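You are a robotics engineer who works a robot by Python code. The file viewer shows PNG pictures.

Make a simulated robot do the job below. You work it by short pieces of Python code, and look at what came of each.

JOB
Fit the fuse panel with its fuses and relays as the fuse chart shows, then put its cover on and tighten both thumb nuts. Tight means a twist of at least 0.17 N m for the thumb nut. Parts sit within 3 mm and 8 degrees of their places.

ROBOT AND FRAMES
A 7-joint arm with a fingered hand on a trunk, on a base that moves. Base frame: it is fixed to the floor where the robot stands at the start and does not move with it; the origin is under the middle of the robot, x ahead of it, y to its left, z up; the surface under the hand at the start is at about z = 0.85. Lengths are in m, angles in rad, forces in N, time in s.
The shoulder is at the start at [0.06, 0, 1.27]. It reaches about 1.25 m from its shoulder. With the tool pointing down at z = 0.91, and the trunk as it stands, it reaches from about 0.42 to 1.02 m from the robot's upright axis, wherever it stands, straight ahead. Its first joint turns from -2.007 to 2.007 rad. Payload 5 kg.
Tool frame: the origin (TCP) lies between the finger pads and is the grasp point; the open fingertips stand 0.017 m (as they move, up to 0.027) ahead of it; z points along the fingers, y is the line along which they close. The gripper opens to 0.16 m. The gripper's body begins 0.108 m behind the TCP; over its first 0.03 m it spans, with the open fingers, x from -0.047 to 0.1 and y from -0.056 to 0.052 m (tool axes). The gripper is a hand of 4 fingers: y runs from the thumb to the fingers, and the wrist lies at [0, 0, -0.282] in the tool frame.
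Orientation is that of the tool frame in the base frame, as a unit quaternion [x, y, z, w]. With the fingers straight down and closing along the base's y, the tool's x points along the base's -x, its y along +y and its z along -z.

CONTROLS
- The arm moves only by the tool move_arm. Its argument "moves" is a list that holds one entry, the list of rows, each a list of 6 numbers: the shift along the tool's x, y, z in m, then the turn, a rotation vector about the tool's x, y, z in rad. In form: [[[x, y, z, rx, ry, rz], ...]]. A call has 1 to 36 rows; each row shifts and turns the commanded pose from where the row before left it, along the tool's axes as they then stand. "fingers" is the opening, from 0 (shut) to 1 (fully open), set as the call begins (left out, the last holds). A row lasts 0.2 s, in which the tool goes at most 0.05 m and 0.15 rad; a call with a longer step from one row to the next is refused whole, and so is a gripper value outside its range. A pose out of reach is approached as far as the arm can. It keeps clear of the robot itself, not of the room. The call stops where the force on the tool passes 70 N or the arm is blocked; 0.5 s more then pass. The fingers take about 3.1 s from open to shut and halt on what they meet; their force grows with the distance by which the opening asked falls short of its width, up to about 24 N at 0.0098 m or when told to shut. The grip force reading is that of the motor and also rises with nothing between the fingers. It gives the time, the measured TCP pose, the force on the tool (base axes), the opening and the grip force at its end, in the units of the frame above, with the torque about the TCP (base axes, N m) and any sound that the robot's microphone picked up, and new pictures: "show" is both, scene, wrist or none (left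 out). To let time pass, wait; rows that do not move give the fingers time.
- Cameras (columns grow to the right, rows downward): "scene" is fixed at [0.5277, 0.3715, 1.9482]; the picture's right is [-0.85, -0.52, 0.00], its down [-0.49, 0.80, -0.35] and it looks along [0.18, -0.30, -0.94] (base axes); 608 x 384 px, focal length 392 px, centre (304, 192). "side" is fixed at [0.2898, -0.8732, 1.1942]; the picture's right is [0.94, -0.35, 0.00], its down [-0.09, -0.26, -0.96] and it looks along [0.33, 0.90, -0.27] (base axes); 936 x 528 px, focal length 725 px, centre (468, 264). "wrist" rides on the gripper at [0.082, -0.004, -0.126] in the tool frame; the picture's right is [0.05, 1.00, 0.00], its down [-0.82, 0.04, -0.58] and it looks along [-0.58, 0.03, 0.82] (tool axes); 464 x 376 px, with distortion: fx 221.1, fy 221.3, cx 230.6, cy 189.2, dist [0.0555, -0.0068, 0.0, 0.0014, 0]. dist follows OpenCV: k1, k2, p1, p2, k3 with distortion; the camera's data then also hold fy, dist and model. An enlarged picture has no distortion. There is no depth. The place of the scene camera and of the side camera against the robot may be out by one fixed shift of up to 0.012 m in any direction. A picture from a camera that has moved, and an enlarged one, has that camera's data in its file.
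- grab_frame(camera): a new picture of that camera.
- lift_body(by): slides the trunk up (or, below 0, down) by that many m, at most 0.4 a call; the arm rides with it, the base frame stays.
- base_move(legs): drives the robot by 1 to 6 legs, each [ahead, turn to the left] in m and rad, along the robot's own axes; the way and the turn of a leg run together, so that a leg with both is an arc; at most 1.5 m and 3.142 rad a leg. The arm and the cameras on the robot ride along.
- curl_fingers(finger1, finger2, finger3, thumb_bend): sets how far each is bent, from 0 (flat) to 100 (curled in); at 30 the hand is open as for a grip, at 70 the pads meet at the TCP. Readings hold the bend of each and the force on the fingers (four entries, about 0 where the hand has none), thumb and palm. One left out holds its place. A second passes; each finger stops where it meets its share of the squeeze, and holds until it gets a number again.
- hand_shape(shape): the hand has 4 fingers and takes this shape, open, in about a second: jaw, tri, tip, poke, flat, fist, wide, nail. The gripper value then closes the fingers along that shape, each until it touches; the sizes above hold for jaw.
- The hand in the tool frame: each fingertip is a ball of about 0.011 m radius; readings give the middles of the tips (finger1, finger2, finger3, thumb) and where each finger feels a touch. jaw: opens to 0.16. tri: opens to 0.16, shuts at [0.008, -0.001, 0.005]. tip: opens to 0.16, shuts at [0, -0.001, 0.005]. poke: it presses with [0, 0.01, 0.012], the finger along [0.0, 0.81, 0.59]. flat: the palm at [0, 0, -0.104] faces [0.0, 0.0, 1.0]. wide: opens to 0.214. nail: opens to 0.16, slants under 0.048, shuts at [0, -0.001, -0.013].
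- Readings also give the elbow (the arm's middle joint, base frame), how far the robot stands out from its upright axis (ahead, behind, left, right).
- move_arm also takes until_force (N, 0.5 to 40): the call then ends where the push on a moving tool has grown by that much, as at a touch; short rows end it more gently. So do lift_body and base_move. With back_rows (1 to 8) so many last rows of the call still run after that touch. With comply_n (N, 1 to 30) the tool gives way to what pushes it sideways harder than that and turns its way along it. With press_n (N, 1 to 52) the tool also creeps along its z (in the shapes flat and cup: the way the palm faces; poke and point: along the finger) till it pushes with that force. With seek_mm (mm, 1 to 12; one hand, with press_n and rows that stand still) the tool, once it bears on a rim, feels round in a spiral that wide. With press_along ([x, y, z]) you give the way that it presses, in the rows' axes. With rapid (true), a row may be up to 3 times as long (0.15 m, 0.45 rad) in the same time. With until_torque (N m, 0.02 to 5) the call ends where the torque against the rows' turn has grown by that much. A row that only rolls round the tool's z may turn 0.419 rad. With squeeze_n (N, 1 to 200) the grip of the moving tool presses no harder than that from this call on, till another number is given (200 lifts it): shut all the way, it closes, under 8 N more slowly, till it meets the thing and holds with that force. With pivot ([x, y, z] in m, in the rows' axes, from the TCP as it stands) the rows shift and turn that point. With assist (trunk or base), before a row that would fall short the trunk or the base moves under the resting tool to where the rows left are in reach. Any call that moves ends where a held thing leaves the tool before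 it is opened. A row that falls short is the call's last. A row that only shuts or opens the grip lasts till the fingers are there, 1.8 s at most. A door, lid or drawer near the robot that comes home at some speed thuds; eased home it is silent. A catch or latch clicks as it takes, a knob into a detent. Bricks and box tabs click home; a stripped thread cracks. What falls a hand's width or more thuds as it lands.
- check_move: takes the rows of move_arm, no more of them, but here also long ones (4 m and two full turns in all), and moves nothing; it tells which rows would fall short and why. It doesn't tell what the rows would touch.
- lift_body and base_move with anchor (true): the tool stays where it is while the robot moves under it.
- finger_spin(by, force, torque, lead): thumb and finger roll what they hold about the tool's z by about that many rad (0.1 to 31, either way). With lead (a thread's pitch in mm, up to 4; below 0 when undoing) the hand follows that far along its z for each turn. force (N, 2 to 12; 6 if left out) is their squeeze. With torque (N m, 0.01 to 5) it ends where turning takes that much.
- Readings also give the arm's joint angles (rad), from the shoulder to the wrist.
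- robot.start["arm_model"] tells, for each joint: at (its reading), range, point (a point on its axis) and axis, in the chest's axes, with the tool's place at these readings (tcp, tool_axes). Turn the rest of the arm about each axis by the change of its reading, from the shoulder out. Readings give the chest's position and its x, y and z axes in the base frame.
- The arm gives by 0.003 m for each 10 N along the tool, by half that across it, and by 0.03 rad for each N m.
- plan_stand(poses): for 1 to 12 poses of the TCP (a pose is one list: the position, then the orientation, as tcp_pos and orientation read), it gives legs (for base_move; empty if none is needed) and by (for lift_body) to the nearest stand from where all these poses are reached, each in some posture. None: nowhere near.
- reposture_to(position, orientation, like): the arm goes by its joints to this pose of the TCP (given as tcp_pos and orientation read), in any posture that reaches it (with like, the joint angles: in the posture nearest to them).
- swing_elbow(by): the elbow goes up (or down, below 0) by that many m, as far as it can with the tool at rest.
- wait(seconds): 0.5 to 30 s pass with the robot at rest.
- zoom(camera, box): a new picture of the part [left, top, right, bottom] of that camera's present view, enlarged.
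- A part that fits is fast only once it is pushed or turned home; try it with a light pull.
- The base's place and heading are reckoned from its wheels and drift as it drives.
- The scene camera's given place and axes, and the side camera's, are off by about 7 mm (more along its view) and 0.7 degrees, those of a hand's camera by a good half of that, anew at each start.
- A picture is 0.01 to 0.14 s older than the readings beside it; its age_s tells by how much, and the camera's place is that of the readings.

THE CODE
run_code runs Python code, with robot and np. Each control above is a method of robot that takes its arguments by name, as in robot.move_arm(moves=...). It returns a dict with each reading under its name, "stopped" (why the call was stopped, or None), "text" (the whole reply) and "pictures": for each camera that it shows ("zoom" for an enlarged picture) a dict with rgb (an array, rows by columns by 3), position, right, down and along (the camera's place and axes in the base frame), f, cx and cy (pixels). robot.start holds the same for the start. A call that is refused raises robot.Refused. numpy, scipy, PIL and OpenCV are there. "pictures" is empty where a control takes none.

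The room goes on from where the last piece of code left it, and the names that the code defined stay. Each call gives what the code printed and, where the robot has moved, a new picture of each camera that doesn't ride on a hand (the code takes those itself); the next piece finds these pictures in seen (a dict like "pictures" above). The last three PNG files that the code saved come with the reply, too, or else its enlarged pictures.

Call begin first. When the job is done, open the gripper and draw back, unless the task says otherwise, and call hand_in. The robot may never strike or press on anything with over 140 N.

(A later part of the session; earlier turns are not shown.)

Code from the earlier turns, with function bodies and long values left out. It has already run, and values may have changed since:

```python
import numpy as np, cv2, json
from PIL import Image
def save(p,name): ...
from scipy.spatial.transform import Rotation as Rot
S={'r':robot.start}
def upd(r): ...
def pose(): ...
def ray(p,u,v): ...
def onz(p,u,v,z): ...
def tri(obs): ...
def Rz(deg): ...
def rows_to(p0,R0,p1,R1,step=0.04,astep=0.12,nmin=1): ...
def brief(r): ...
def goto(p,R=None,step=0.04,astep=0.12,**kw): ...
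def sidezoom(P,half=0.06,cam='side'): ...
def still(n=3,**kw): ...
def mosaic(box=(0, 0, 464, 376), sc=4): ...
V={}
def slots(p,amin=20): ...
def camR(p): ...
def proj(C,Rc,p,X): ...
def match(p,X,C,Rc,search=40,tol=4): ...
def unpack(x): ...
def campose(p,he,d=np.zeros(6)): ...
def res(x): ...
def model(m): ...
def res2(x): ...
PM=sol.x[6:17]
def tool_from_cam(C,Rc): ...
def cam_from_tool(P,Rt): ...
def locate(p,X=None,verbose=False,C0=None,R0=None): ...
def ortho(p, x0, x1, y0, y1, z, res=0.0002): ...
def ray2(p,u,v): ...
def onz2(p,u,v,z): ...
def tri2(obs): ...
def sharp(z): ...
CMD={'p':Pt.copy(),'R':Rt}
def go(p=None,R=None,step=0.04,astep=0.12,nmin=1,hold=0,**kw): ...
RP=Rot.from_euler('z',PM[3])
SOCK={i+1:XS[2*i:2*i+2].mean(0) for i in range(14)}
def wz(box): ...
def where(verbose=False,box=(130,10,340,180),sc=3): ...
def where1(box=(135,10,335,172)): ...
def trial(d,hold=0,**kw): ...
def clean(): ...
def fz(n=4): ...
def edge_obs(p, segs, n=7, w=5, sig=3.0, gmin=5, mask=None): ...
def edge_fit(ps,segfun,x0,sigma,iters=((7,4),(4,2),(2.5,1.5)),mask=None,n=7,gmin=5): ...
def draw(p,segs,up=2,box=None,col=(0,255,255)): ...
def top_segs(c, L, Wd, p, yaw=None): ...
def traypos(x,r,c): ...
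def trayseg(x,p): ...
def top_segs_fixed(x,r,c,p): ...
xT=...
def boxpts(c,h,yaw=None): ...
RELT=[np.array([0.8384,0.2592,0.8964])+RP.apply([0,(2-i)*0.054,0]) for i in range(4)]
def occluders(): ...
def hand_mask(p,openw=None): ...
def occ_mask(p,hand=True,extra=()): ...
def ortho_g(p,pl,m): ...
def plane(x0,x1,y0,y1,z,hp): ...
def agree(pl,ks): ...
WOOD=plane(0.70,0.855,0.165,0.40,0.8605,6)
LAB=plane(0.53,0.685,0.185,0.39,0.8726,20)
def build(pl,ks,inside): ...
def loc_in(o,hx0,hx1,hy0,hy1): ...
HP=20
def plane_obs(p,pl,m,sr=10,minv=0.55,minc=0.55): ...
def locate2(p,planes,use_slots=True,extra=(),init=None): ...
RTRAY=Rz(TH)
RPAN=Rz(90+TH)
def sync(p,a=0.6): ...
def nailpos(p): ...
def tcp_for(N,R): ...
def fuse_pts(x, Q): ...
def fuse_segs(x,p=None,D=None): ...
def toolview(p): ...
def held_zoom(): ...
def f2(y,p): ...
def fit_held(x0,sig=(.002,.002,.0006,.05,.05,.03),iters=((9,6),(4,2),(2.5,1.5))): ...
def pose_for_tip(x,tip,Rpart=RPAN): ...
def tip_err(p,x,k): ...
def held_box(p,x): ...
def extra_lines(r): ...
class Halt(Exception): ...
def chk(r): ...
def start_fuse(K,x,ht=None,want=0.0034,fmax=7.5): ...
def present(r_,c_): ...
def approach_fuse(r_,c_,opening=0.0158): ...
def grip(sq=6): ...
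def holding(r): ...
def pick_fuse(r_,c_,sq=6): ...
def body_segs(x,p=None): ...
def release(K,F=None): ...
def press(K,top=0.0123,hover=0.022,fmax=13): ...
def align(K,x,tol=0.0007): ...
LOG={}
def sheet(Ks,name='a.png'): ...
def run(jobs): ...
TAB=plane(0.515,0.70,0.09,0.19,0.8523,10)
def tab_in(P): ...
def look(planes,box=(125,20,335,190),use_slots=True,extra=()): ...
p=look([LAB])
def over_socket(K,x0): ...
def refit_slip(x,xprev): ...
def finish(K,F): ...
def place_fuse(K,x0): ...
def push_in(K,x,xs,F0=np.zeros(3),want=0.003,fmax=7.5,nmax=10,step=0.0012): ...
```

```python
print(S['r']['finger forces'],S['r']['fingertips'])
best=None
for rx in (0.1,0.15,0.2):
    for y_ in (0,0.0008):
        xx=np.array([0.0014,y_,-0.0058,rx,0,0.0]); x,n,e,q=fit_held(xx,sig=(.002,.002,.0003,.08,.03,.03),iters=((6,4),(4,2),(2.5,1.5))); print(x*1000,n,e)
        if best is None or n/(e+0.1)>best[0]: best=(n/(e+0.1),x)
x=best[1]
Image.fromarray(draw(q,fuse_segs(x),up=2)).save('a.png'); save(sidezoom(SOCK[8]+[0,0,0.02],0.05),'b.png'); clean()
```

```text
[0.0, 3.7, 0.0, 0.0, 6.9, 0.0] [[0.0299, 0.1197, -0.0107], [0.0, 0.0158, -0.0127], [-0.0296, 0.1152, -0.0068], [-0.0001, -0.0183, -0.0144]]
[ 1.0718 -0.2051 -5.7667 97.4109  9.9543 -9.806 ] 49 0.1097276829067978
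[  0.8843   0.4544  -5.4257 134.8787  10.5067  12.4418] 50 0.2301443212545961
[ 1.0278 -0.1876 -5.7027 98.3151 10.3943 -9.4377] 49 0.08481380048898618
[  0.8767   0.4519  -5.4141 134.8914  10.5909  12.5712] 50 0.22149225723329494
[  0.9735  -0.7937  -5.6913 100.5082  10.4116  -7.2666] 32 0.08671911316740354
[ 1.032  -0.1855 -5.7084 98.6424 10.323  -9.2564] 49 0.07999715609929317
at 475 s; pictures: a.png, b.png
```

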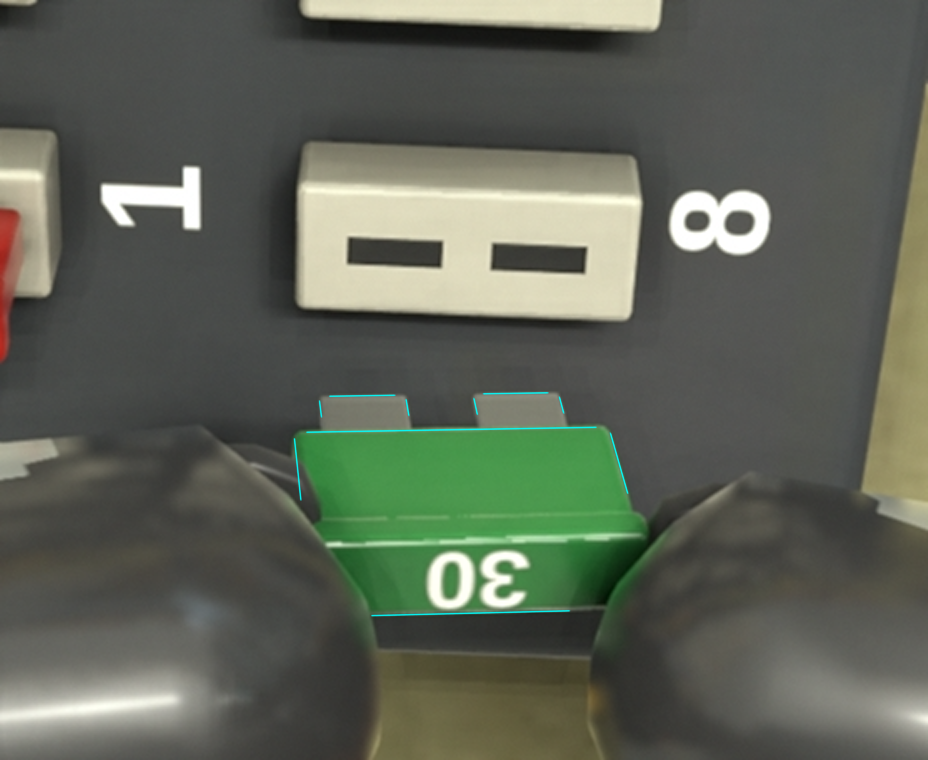

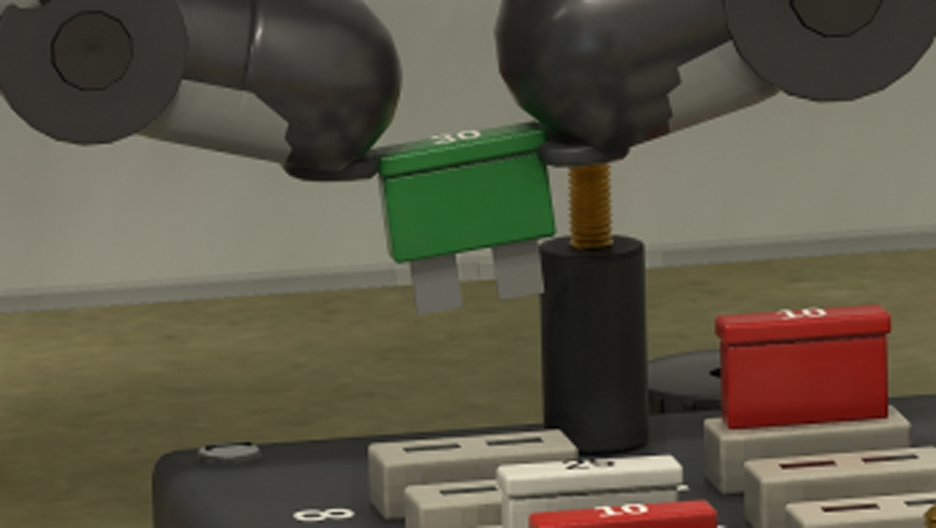

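```python
def fit_multi(x0):
    best=None
    for drx in (-0.05,0,0.05):
        for y_ in (-0.0002,):
            xx=np.array(x0); xx[3]+=drx; xx[1]=y_
            x,n,e,q=fit_held(xx,sig=(.002,.002,.00015,.08,.03,.03),iters=((7,5),(4,2),(2.5,1.5)))
            sc=n/(e+0.1)
            if best is None or sc>best[0]: best=(sc,x,n,e,q)
    return best[1:]
def insert(K,x,q):
    LOG[K]=dict(x=x,held=draw(q,fuse_segs(x),up=1,box=(100,130,380,340)))
    F0=align(K,x)
    te,F,xs=push_in(K,x,x.copy(),F0,want=0.0024,fmax=6.0,nmax=12)
    q=held_zoom(); LOG[K].update(xs=xs,F=F,inn=draw(q,body_segs(xs),up=1,box=(100,130,380,340)))
    if -te[2]<0.0015 or np.abs(te[:2]).max()>0.0015: raise Halt('not in')
    finish(K,F)
def place_fuse(K,x0):
    over_socket(K,x0); x,n,e,q=fit_multi(x0); print(' fit',(x*1000).round(2),n,round(e,3))
    LOG[K]=dict(x=x,held=draw(q,fuse_segs(x),up=1,box=(100,130,380,340)))
    if n<40 or e>0.35 or np.abs(x[3:]).max()>0.11: raise Halt('held fit')
    insert(K,x,q)
try: insert(8,x,q)
except Halt as ex: print('HALT',ex)
sheet([8])
```

```text
align (10, 14, 0.057) [1.27 0.81 3.84] [-3.3  0.2 -5.9]
 align (9, 12, 0.055) [0.49 0.54 1.74] [-2.8  0.6  3.2]
 push [ 0.68  0.29 -0.44] [-18. -20.   6.] slip -0.4 [-0.5  0.4  1.3] 3.5 9.1 []
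 push [ 0.68  0.29 -0.88] [-31. -12.   7.] slip -0.7 [0.1 0.2 2. ] 3.1 10.3 []
 push [ 1.37  0.31 -1.27] [18. -7.  6.] slip -1.0 [ 0.6 -0.2  1.9] 0.9 10.5 []
 push [ 1.28  0.38 -1.56] [ 43. -10.   4.] slip -1.3 [ 0.9 -0.3  4.6] 2.9 10.9 []
 push [ 0.44  0.42 -2.25] [ 71. -18.   3.] slip -1.3 [ 1.  -0.2  6.5] 3.2 11.9 []
 press 7 [-0.52  0.87 11.03] [ 2.6 -0.6 13.2] ['heard: snap']
at 497 s; pictures: scene, side, a.png
```

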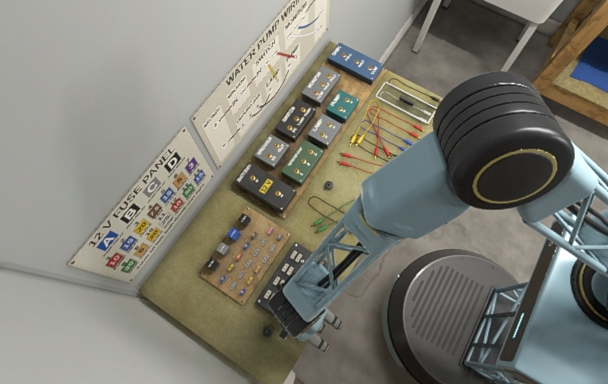

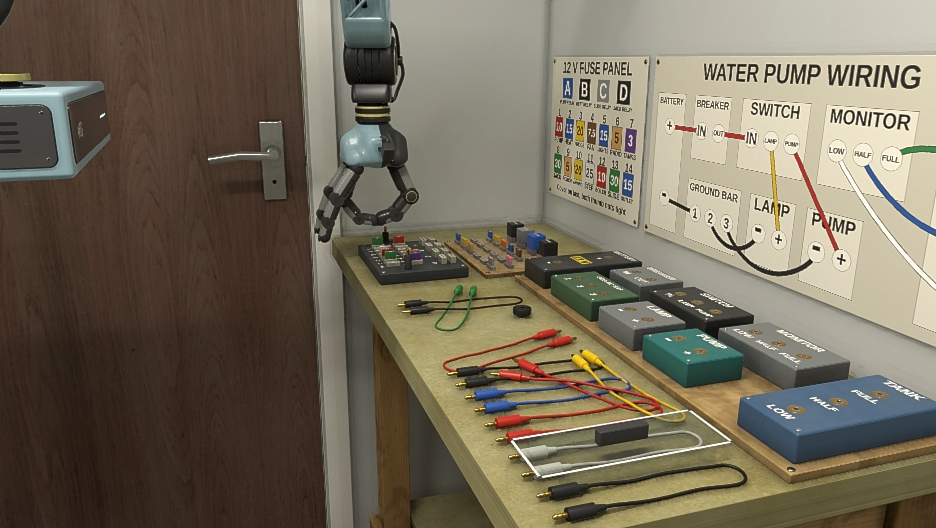

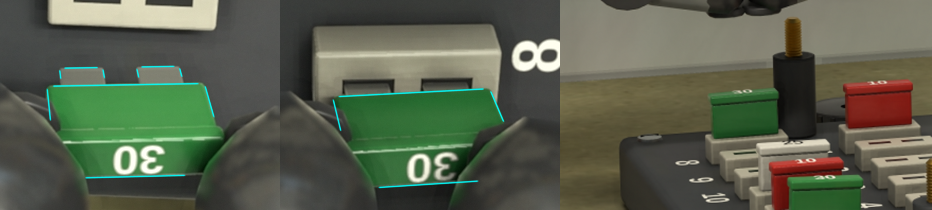

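```python
def approach_fuse(r_,c_,opening=0.0158):
    top=traypos(xT,r_,c_); thumb=present(r_,c_+1); fing=present(r_,c_-1)
    tilt=0.0 if (thumb or not fing) else np.radians(1.2)
    R=RTRAY*Rot.from_rotvec([-tilt,0,0])
    dgood=0.0022; dmin=0.0011 if thumb else 0.0017
    if CMD['p'][2]<0.935 and np.linalg.norm(CMD['p'][:2]-top[:2])>0.045: chk(go([*CMD['p'][:2],0.94]))
    if np.linalg.norm(CMD['p'][:2]-top[:2])>0.045: chk(go(tcp_for(top+[0,0,0.06],R),R,astep=0.14,fingers=opening/0.16,squeeze_n=200))
    chk(go(tcp_for(top+[0,0,0.012],R),R,step=0.02,hold=3,fingers=opening/0.16,squeeze_n=200)); F0=np.array(S['r']['mean force'])
    p=look([WOOD]); print(' hover',p['info'],((nailpos(p)-top)*1000).round(2),S['r']['gripper_width']); sync(p,0.8)
    for attempt in range(5):
        chk(go(tcp_for(top+[0,0,0.0025],R),R,step=0.01,hold=1))
        p=look([WOOD]); print(' near',p['info'],((nailpos(p)-top)*1000).round(2)); sync(p,0.5)
        d=0.0013 if thumb else 0.0022
        for i in range(5):
            r=chk(go(tcp_for(top-[0,0,d],R),R,step=0.004,hold=3)); p=look([WOOD]); e=nailpos(p)-top; Fz=r['mean force'][2]-F0[2]
            print(' down',(e*1000).round(2),round(Fz,1),r['finger forces'])
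            if Fz>1.3 or -e[2]>dgood: break
            CMD['p'][:2]+=0.3*e[:2]; d+=0.0008
        if dmin<-e[2]<0.0036 and abs(e[1])<0.0012 and abs(e[0])<0.0015 and Fz<6: return p,True
        CMD['p'][:2]+=0.4*e[:2]
    return p,False
run([((0,2),9),((0,1),3)])
```

```text
== (0, 2) 9
 hover (32, 11, 0.037) [-0.14 -0.37 12.09] 0.0164
 near (28, 10, 0.057) [-0.86 -0.51  2.87]
 down [-0.78  0.01 -2.53] 0.6 [0.0, 0.3, 0.0, 0.0, 0.0, 0.0]
 grip [(505.1, 6.2, [11.0, 72.0, 10.0, 58.0], 0.0114)] -> [0.0, 5.9, 0.0, 0.0, 5.3, 0.1] [8.0, 72.0, 6.0, 58.0] [-0.0004, 0.0155, -0.0109] [-0.0007, -0.019, -0.0144]
 lifted [ 0.5  0.1 -5.5 24.2 -4.7 -2.4] [-0.1 -0.4 -0.5 -7.3 40.7 -3.5] [0.0, 5.3, 0.0, 0.0, 6.6, 0.0]
 held (11, 12, 0.053) [ 0.51  0.07 -5.54 24.16 -4.71 -2.44] [ 0.17 -0.23 -5.52 24.84  8.16  0.33] 52 0.168
 fit [ 0.16 -0.22 -5.5  25.05  8.31  0.37] 52 0.157
 align (10, 12, 0.051) [-0.07  0.11  5.95] [-0.6  1.9 -0.2]
 align (9, 10, 0.07) [0.02 0.48 1.75] [ 0.1  2.1 -0.9]
 push [-0.38 -0.16 -0.09] [-5. -5. -0.] slip 0.0 [-0.5  0.6  0.8] 5.9 6.5 []
 push [-0.66 -0.64 -0.54] [ 2. -5.  0.] slip -0.1 [0.8 0.7 1.9] 5.4 7.4 []
 push [-0.61 -1.22 -0.83] [-2.  3. -3.] slip -0.3 [-0.3  0.4  2.2] 7.2 7.4 []
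 push [-0.58 -0.76 -1.57] [ -4. -14.  -2.] slip -0.3 [-0.6  0.3  4.2] 7.9 7.6 []
 push [ 0.19 -1.98 -1.98] [-8. 23. -1.] slip -0.9 [-0.3  0.3  5.4] 7.1 6.8 []
HALT not in
at 521 s; pictures: scene, side, a.png
```

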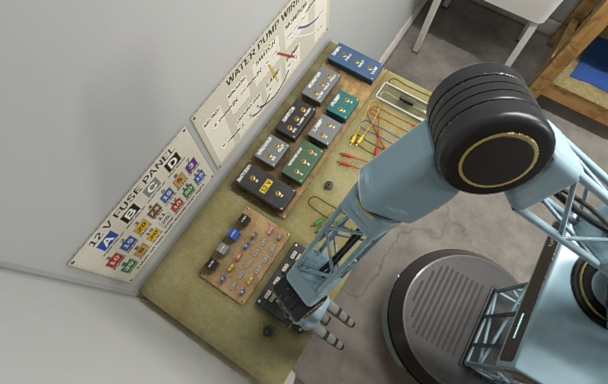

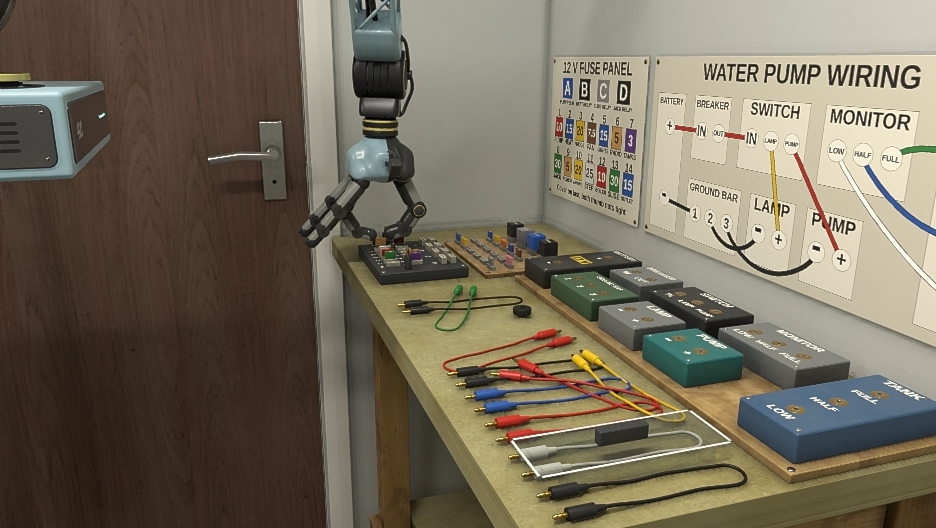

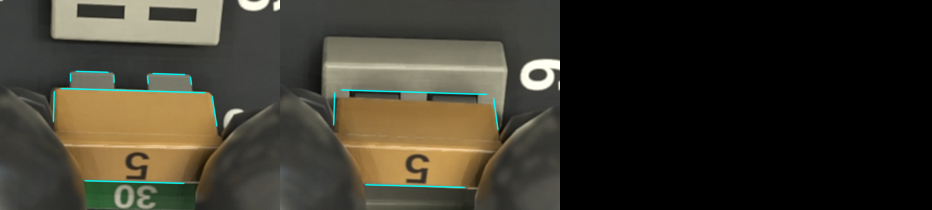

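```python
p=look([LAB]); print(p['info'],(RP.inv().apply(nailpos(p)-SOCK[9])*1000).round(2))
save(mosaic(box=(200,140,277,200),sc=6),'a.png'); save(sidezoom(SOCK[9]+[0,0,0.01],0.05),'b.png'); clean()
```

```text
(9, 8, 0.041) [-0.24 -2.5  13.73]
at 521 s; pictures: a.png, b.png
```

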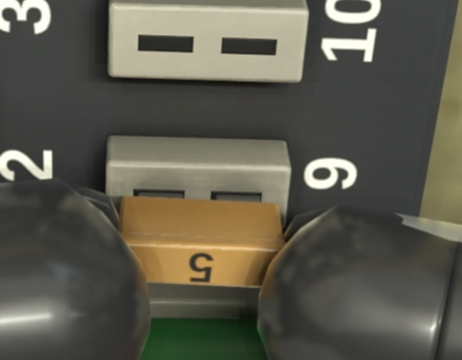

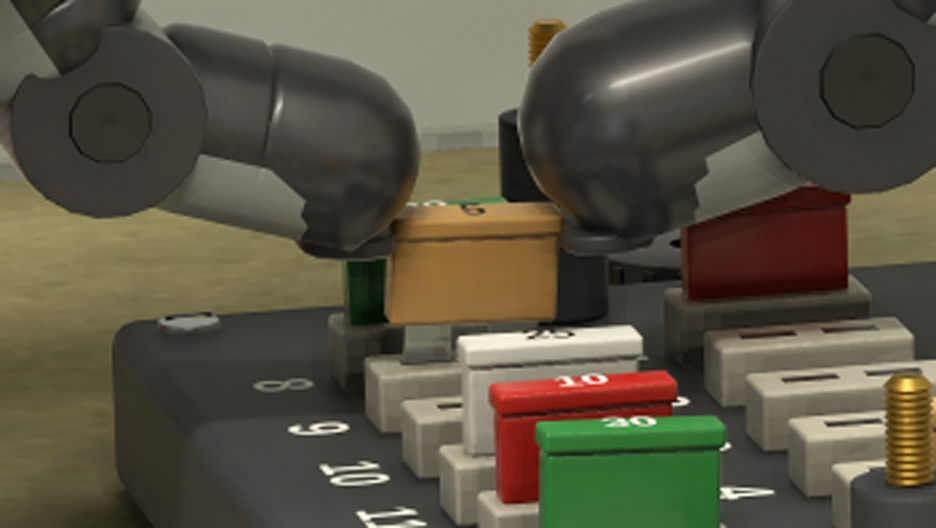

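```python
def top_err(p,x,K): return RP.inv().apply(p['P']+p['Rt'].apply(x[:3])-SOCK[K])
x=LOG[9]['x']
for i in range(3):
    e=top_err(p,x,9); print(e*1000)
    if np.abs(e[:2]).max()<0.0007: break
    r=go(CMD['p']-0.7*RP.apply([e[0],e[1],0]),hold=3); p=look([LAB]); print(r['mean force'],r['finger forces'])
save(mosaic(box=(200,140,277,200),sc=6),'b.png')
def push_in(K,x,xs,F0=np.zeros(3),want=0.003,fmax=7.5,nmax=10,step=0.0012):
    lat=np.zeros(3)
    for i in range(nmax):
        r=chk(go(CMD['p']+[0,0,-step]+lat,hold=3)); p=look([LAB],extra=held_box(None,xs)); F=np.array(r['mean force'])-F0
        if F[2]>1 or i>1: xs,q=refit_slip(x,xs)
        te,re=tip_err(p,xs,K); e=top_err(p,x,K); lat=-0.4*RP.apply([e[0],e[1],0])
        print(' push',(te*1000).round(2),(re*1000).round(0),'top',(e[:2]*1000).round(1),'slip',round((xs[2]-x[2])*1000,1),F.round(1),r['finger forces'][1],r['finger forces'][4],extra_lines(r))
        if -te[2]>want or F[2]>fmax+1 or (F[2]>fmax-1 and -te[2]>0.0016): break
    return te,F,xs
try: finish(9,np.array(S['r']['mean force']))
except Halt as ex: print('HALT',ex)
sheet([9])
```

```text
[ 0.3536 -1.4971 16.2236]
[0.37, -0.45, 5.88] [0.0, 5.6, 0.0, 0.0, 5.5, 0.0]
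[ 0.1937 -0.6684 16.1559]
 press 8 [ 0.23  0.79 10.08] [ 0.1 -0.3 14.8] ['heard: snap']
at 538 s; pictures: scene, side, b.png, a.png
```

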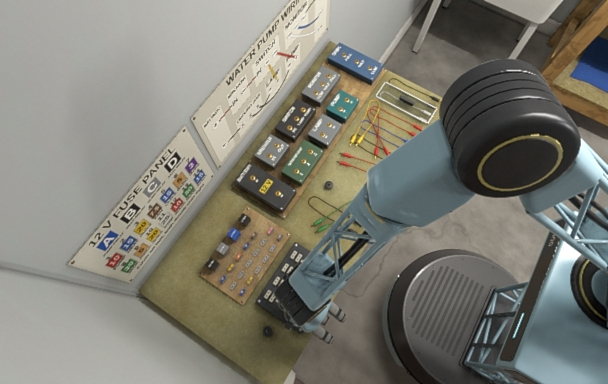

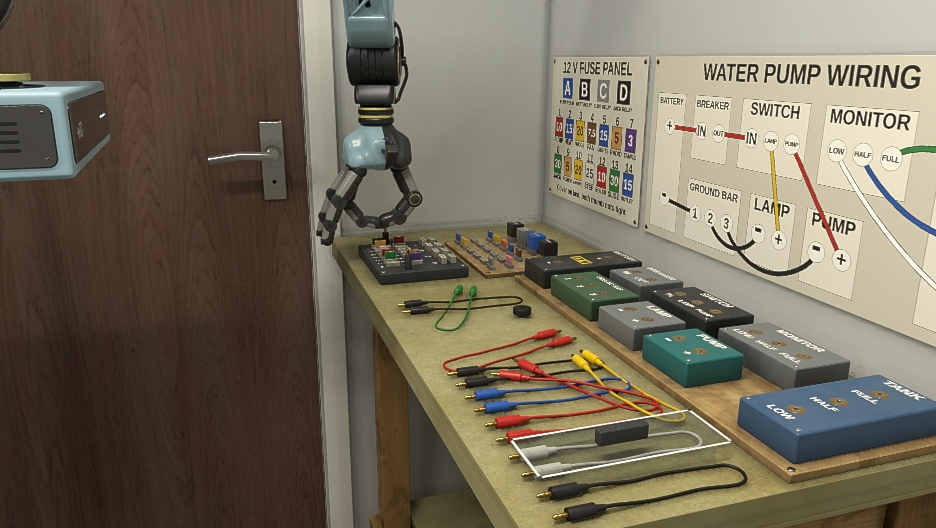

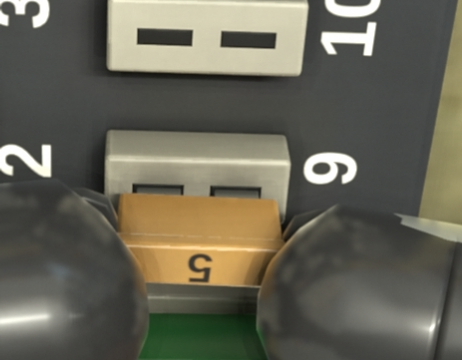

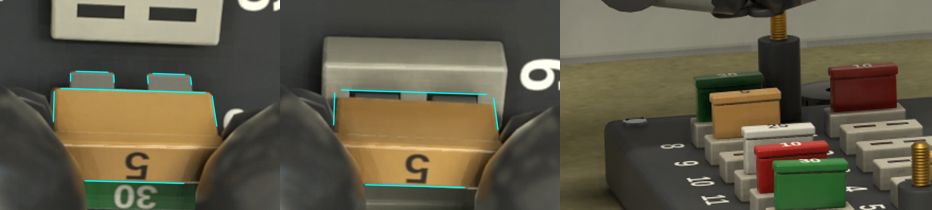

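```python
run([((0,1),3),((0,0),2)])
```

```text
== (0, 1) 3
 hover (25, 8, 0.06) [ 2.51 -2.37 12.1 ] 0.0151
 near (22, 8, 0.057) [-0.37  0.86  2.37]
 down [-1.83  0.47 -2.51] 1.4 [0.0, 0.5, 0.0, 0.0, 0.1, 0.0]
 near (22, 8, 0.064) [-0.46  0.53  1.91]
 down [-0.1  -0.25 -0.83] 0.1 [0.0, 0.0, 0.1, 0.1, 0.0, 0.0]
 down [-0.09 -0.07 -1.86] 0.4 [0.1, 0.3, 0.1, 0.1, 0.1, 0.1]
 down [-0.12 -0.08 -1.86] 0.8 [0.0, 0.1, 0.1, 0.1, 0.0, 0.0]
 down [-1.08  0.26 -2.39] 1.7 [0.1, 1.2, 0.0, 0.0, 0.0, 0.0]
 grip [(550.1, 6.5, [11.0, 72.0, 10.0, 58.0], 0.011)] -> [0.0, 5.3, 0.1, 0.1, 5.3, 0.0] [7.0, 72.0, 6.0, 58.0] [0.0003, 0.0166, -0.0124] [0.0002, -0.0185, -0.0142]
 lifted [ 0.1 -0.1 -5.5 25.3  1.4  0.2] [ -0.2  -0.4  -0.8 -13.2  24.3   4.5] [0.0, 5.1, 0.0, 0.0, 6.3, 0.0]
 held (10, 19, 0.038) [ 0.06 -0.08 -5.53 25.3   1.37  0.25] [-0.62 -0.46 -5.51 -0.73  2.76 -0.22] 50 0.217
 fit [-0.62 -0.47 -5.52 -2.09  2.78 -1.24] 49 0.215
 align (7, 17, 0.037) [0.85 0.9  4.81] [ 0.7  4.8 -4.6]
 align (7, 14, 0.028) [ 1.17 -0.16  1.98] [ 0.7  4.5 -4.5]
 align (9, 14, 0.038) [0.54 0.14 1.73] [ 2.6 -6.9  4.2]
 push [-0.16  0.51 -0.18] [ 12. -16.  10.] top [-0.3  0.2] slip 0.1 [1.5 0.1 1.3] 5.3 6.4 []
 push [-0.17  0.56 -0.78] [  8. -14.  10.] top [-0.2  0.3] slip 0.0 [ 1.  -0.1  2.1] 5.6 6.3 []
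 push [-0.12  0.49 -1.59] [10. -4. 10.] top [-0.2  0.4] slip -0.1 [ 0.7 -0.1  3.7] 6.7 6.9 []
 push [ 0.18  0.44 -1.98] [-11. -36.   6.] top [ 0.5 -0.3] slip -0.5 [ 0.5 -0.3  4.8] 7.7 6.0 []
 push [ 0.23  0.46 -2.13] [  6. -16.   9.] top [0.4 0.1] slip -0.4 [ 1.9 -0.5  6.3] 7.2 7.5 []
 press 8 [ 0.01 -0.51 10.2 ] [-1.9  1.3 14.8] ['heard: snap']
== (0, 0) 2
 hover (19, 4, 0.077) [-0.97 -1.2  13.12] 0.0153
 near (16, 4, 0.09) [-0.23 -1.6   1.3 ]
 down [ 0.27 -0.89 -2.83] 0.6 [0.1, 0.1, 0.0, 0.0, 0.1, 0.0]
 grip [(591.1, 5.9, [10.0, 72.0, 11.0, 59.0], 0.0112)] -> [0.1, 5.0, 0.0, 0.1, 5.7, 0.0] [6.0, 72.0, 7.0, 59.0] [-0.0001, 0.0163, -0.0125] [0.0005, -0.0183, -0.0147]
 lifted [ 1.6  0.7 -5.6 -6.  -7.   6.7] [  0.1   0.1   0.   20.6 -28.6   9.8] [0.0, 5.0, 0.1, 0.1, 6.1, 0.0]
 held (9, 16, 0.04) [ 1.64  0.67 -5.62 -5.97 -7.03  6.69] [  1.3    0.43  -5.62 -16.57  10.21   9.48] 52 0.108
 fit [  1.3    0.42  -5.62 -16.75  10.22   9.34] 52 0.102
 align (8, 16, 0.032) [1.33 0.4  5.32] [ 4.  1. -6.]
 align (9, 13, 0.046) [-0.37 -0.6   2.01] [-3.6  5.5  2.6]
 push [ 0.15 -0.69  0.08] [3. 0. 3.] top [ 0.1 -0.7] slip 0.0 [-0.4  1.1  0.4] 5.3 9.3 []
 push [ 0.46  0.47 -0.48] [ 24. -18.   4.] top [-0.1  0.1] slip -0.1 [ 0.6 -0.   1.5] 4.5 6.9 []
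 push [ 0.1   0.55 -1.64] [-2. -2.  2.] top [-0.3  0.5] slip -0.5 [-0.1  0.3  4.8] 6.7 7.5 []
 push [ 0.04  0.46 -1.78] [-25. -16.   2.] top [0.1 0.2] slip -0.9 [-0.2  0.6  4.7] 7.4 6.5 []
 push [ 0.06  0.51 -2.16] [-41.   6.   2.] top [0.7 0.6] slip -1.4 [0.8 0.6 6.1] 7.3 7.8 []
 press 8 [-0.5   1.42  9.42] [-0.3 -0.9 16.8] ['heard: snap']
at 623 s; pictures: scene, side, a.png
```

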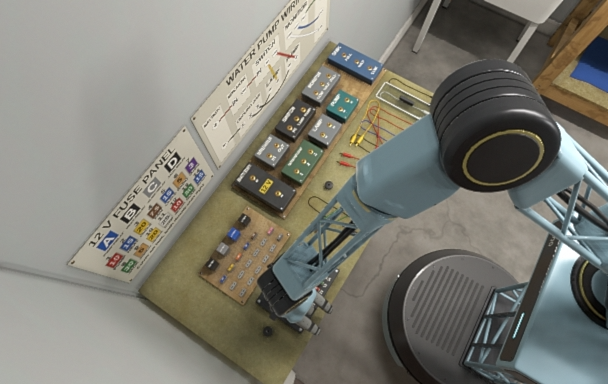

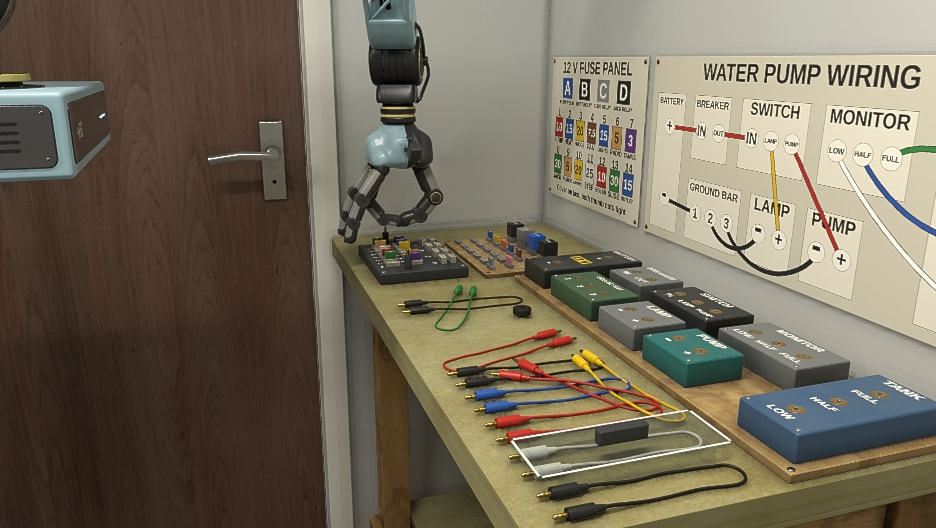

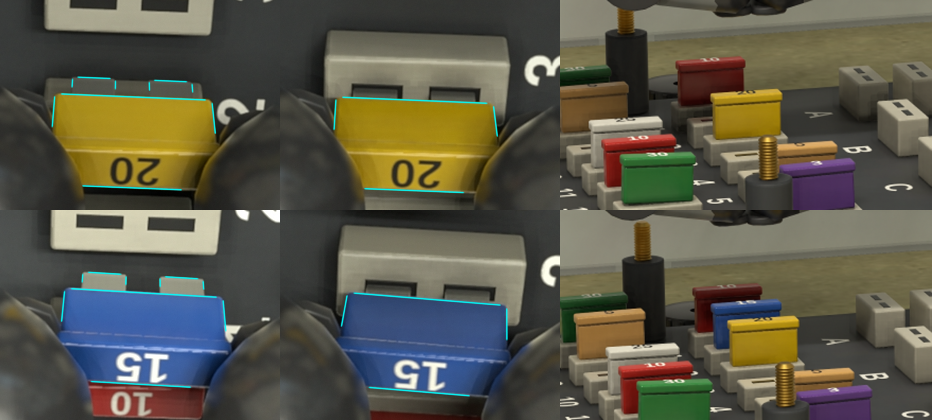

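```python
run([((2,1),10),((2,0),5)])
save(sidezoom(traypos(xT,1,2),0.08),'b.png'); clean()
```

```text
== (2, 1) 10
 hover (135, 0, 0.113) [ 0.72 -0.09 11.9 ] 0.0135
 near (127, 0, 0.11) [ 0.31 -0.1   2.51]
 down [-0.28  0.38 -1.24] 1.8 [0.0, 0.3, 0.1, 0.0, 1.9, 0.1]
 grip [(630.3, 5.5, [11.0, 72.0, 11.0, 58.0], 0.0104)] -> [0.0, 5.9, 0.1, 0.0, 6.4, 0.0] [8.0, 72.0, 8.0, 58.0] [0.0004, 0.0157, -0.0111] [0.0001, -0.018, -0.0141]
 lifted [ 0.9  0.  -4.5 -2.9 -2.1  2.8] [ 0.1  0.1 -1.  -2.8 -2.1 -1. ] [0.1, 4.9, 0.0, 0.0, 4.9, 0.1]
 held (12, 8, 0.043) [ 0.91  0.   -4.47 -2.89 -2.1   2.79] [  0.47   0.11  -4.53 -10.49  -8.81   1.25] 50 0.137
 fit [  0.51   0.11  -4.58 -10.3   -9.18   1.36] 50 0.13
 align (11, 8, 0.045) [-0.15  1.36  5.66] [ 1.3 -1.1 -5.5]
 align (9, 6, 0.036) [-0.32  0.09  2.42] [ 2.  -0.4  3.3]
 push [-0.4  -1.28 -0.24] [-9. 13. -1.] top [-0.3 -1. ] slip -0.2 [0.8 0.1 1.1] 5.2 5.2 []
 push [ 0.11  0.53 -0.94] [-13. -45.   2.] top [ 0.2 -0.4] slip -0.1 [-0.4 -0.   1.6] 6.4 5.1 []
 push [ 0.3   0.46 -1.36] [-13. -34.   3.] top [ 0.2 -0.2] slip -0.9 [-0.5  0.6  2.2] 7.0 5.5 []
 push [ 0.4   0.28 -1.35] [ -3. -44.   2.] top [-0.2 -0.6] slip -1.8 [0.9 0.6 3.7] 7.2 7.7 []
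 push [ 0.2   0.34 -1.85] [-16.   4.   7.] top [-0.7  0.4] slip -2.1 [0.2 0.  4.2] 6.4 8.1 []
 push [-0.31  0.28 -1.78] [-60. -28.   4.] top [-0.7 -0.3] slip -2.7 [-1.9  0.9  4.6] 7.6 4.5 []
 push [-0.54  0.24 -1.77] [-59. -16.   5.] top [-1.  -0.1] slip -3.1 [-1.2  0.5  7. ] 7.0 6.1 []
 press 7 [-0.93  0.32 10.83] [-0.6 -0.6 13.8] ['heard: snap']
== (2, 0) 5
 hover (88, 0, 0.113) [-0.98  0.89 11.93] 0.0149
 near (85, 0, 0.105) [-0.12 -1.    1.75]
 down [ 0.7  -0.35 -0.94] -0.0 [0.0, 0.0, 0.0, 0.0, 0.1, 0.1]
 down [ 0.92 -0.02 -2.36] -0.0 [0.0, 0.1, 0.0, 0.0, 0.0, 0.0]
 grip [(672.2, 6.0, [14.0, 72.0, 10.0, 58.0], 0.0108)] -> [0.0, 6.6, 0.0, 0.0, 4.6, 0.0] [9.0, 72.0, 5.0, 58.0] [-0.0003, 0.0159, -0.0119] [0.0001, -0.019, -0.0132]
 lifted [ 2.   0.3 -5.3  2.6  2.8 -1.6] [ -0.5  -0.2   0.2 -23.   84.5 -15.2] [0.0, 8.1, 0.1, 0.0, 4.2, 0.1]
 held (8, 12, 0.019) [ 2.05  0.32 -5.28  2.64  2.83 -1.58] [  1.65   0.14  -5.34 -12.96  10.66  15.36] 52 0.135
 fit [  1.69   0.13  -5.4  -13.04  10.61  15.77] 52 0.172
 align (7, 10, 0.027) [ 0.19 -0.07  4.32] [ 3.1  1.8 -3.5]
 align (7, 8, 0.019) [-0.2   0.97  2.13] [ 3.4  1.8 -3. ]
 align (7, 8, 0.028) [0.06 0.44 1.95] [-2.3 -5.2 -3.2]
 push [ 0.59  0.48 -0.52] [ 18. -15.   1.] top [0.5 0.2] slip -0.1 [-0.1  0.8  1.1] 9.4 3.7 []
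 push [ 0.6   0.48 -0.86] [30. -8.  0.] top [0.4 0.3] slip -0.2 [-0.4  0.4  2.4] 9.0 3.9 []
 push [ 0.65  0.48 -1.56] [ 75. -12.   5.] top [-0.4  0.3] slip -0.7 [-0.2  0.6  3. ] 8.2 4.1 []
 push [ 0.62  0.65 -1.9 ] [88. -2.  5.] top [-0.4  0.6] slip -0.8 [-0.4  0.7  5.3] 7.8 4.5 []
 press 7 [-0.46  0.77 10.09] [-1.4 -1.  13.4] ['heard: snap']
at 703 s; pictures: scene, side, a.png, b.png
```

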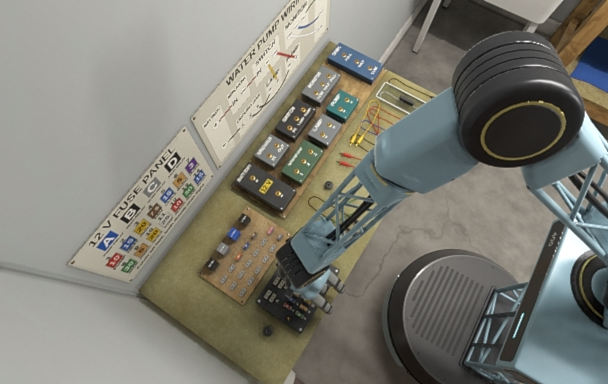

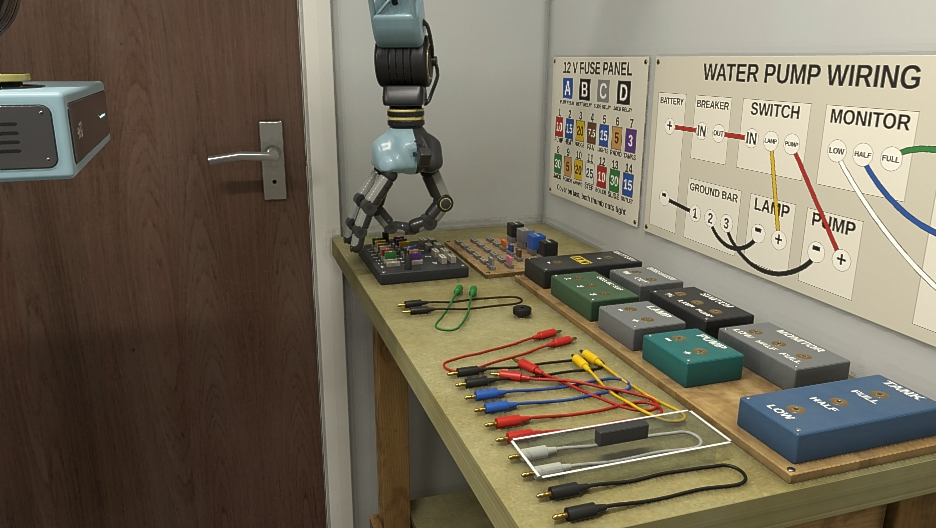

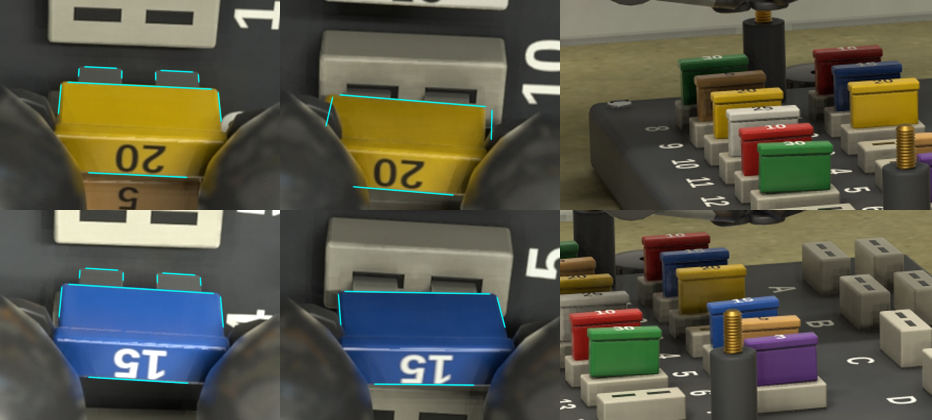

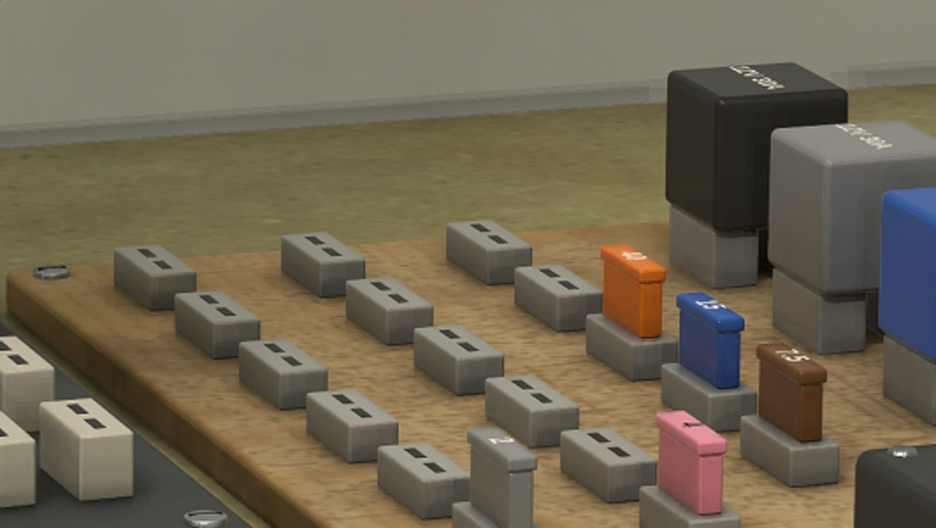

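```python
def rel_top_segs(x,p):
    out=[]; Rr=Rot.from_euler('z',PM[3]); ex,ey=Rr.apply([1,0,0]),Rr.apply([0,1,0])
    for i in range(4):
        cc=np.array(x[:3])+ey*(2-i)*x[3]; d=p['C']-RELT[i]; Lx,Ly,H=x[4:7]
        for s in(-1,1):
            if s*(d@ex)<0.010: out.append((cc+s*ex*Lx/2-ey*Ly*0.35,cc+s*ex*Lx/2+ey*Ly*0.35))
            elif s*(d@ex)>0.03: b=cc-[0,0,H]; out.append((b+s*ex*Lx/2-ey*Ly*0.35,b+s*ex*Lx/2+ey*Ly*0.35))
            if s*(d@ey)<0.010: out.append((cc+s*ey*Ly/2-ex*Lx*0.35,cc+s*ey*Ly/2+ex*Lx*0.35))
            elif s*(d@ey)>0.03: b=cc-[0,0,H]; out.append((b+s*ey*Ly/2-ex*Lx*0.35,b+s*ey*Ly/2+ex*Lx*0.35))
    return out
chk(go([*CMD['p'][:2],0.95])); still(3,fingers=0.03/0.16)
R=RPAN; chk(go(tcp_for(RELT[0]+[0,0,0.06],R),R,hold=2))
p=mosaic(box=(100,10,360,230),sc=4); p['ft']=S['r']['fingertips']; print(locate2(p,[WOOD],use_slots=False)); sync(p,0.8); V['l']=p
xr,n,e=edge_fit([V[k] for k in 'ceijl'],rel_top_segs,np.array([0.8384,0.2592,0.896,0.054,0.025,0.025,0.024]),[.002,.002,.002,.002,.003,.003,.003],iters=((9,6),(5,3),(2.5,1.5)),n=5)
print(xr*1000,n,e)
Image.fromarray(draw(p,rel_top_segs(xr,p),up=1)).save('a.png'); Image.fromarray(draw(V['j'],rel_top_segs(xr,V['j']),up=2,box=(400,620,940,800))).save('b.png'); clean()
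```

```text
(155, 0, 0.113)
[838.0295 259.0368 895.96    53.9079  25.1796  25.7048  23.6419] 198 0.24787258118899902
at 708 s; pictures: scene, side, a.png, b.png
```

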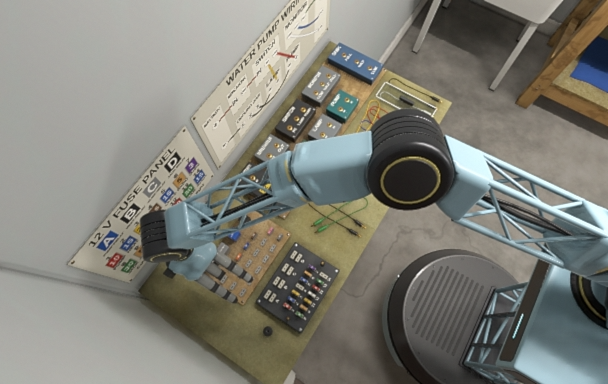

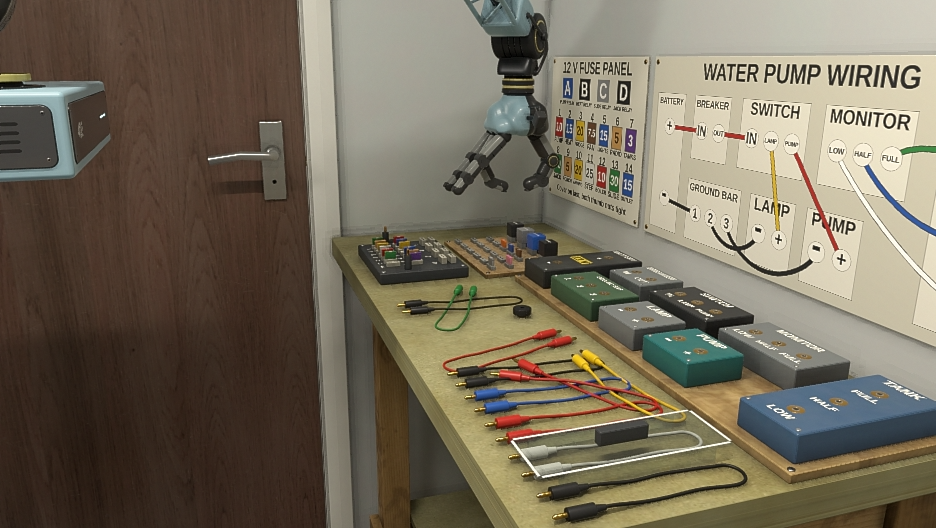

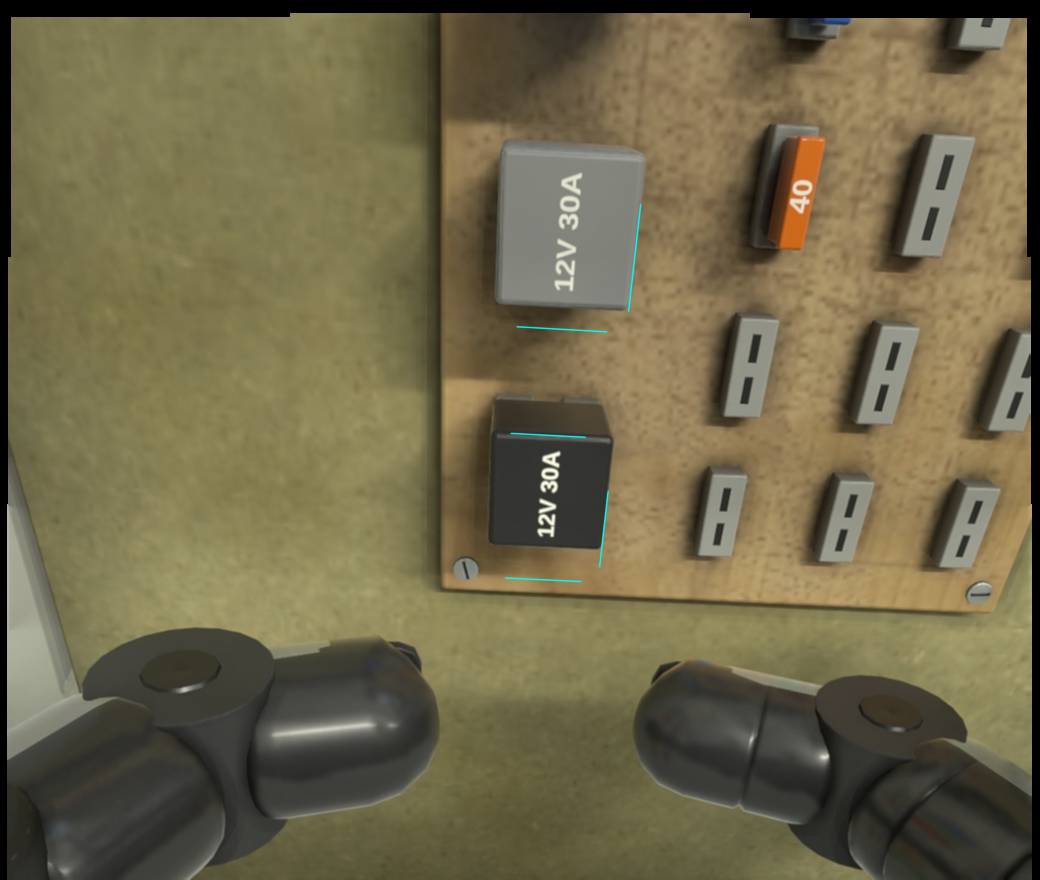

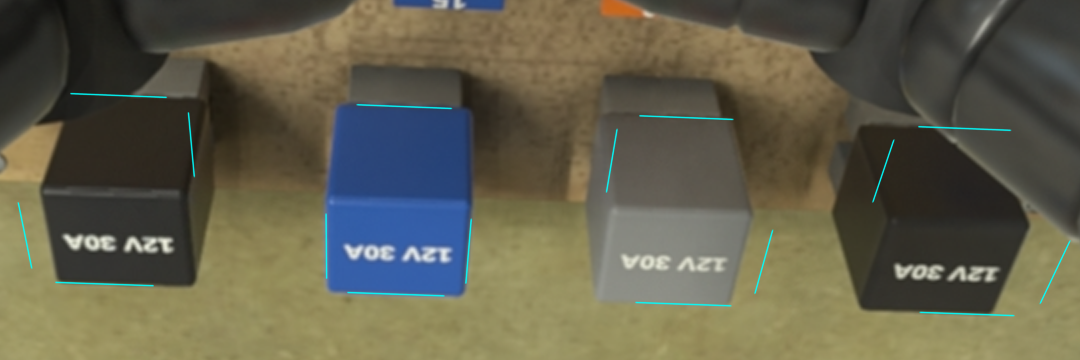

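```python
RELT=[np.array([0.8380,0.2590,0.896])+RP.apply([0,(2-i)*0.05,0]) for i in range(4)]
xr,n,e=edge_fit([V[k] for k in 'ceijl'],rel_top_segs,np.array([0.838,0.259,0.896,0.050,0.0255,0.0255,0.024]),[.002,.002,.002,.002,.003,.003,.003],iters=((7,4),(4,2.5),(2.5,1.5)),n=5)
print(xr*1000,n,e)
RELT=[xr[:3]+RP.apply([0,(2-i)*xr[3],0]) for i in range(4)]; print(RELT, RP.inv().apply(xr[:3]-xT[:3]))
p=V['l']
Image.fromarray(draw(p,rel_top_segs(xr,p),up=2,box=(420,100,700,620))).save('a.png'); Image.fromarray(draw(V['j'],rel_top_segs(xr,V['j']),up=2,box=(400,620,940,800))).save('b.png'); clean()
```

```text
[838.07   259.0698 895.7723  49.8872  25.3578  25.564   23.3196] 288 0.2636045521707182
[array([0.8413, 0.3588, 0.8958]), array([0.8397, 0.3089, 0.8958]), array([0.8381, 0.2591, 0.8958]), array([0.8364, 0.2092, 0.8958])] [ 0.1099 -0.007   0.0161]
at 708 s; pictures: a.png, b.png
```

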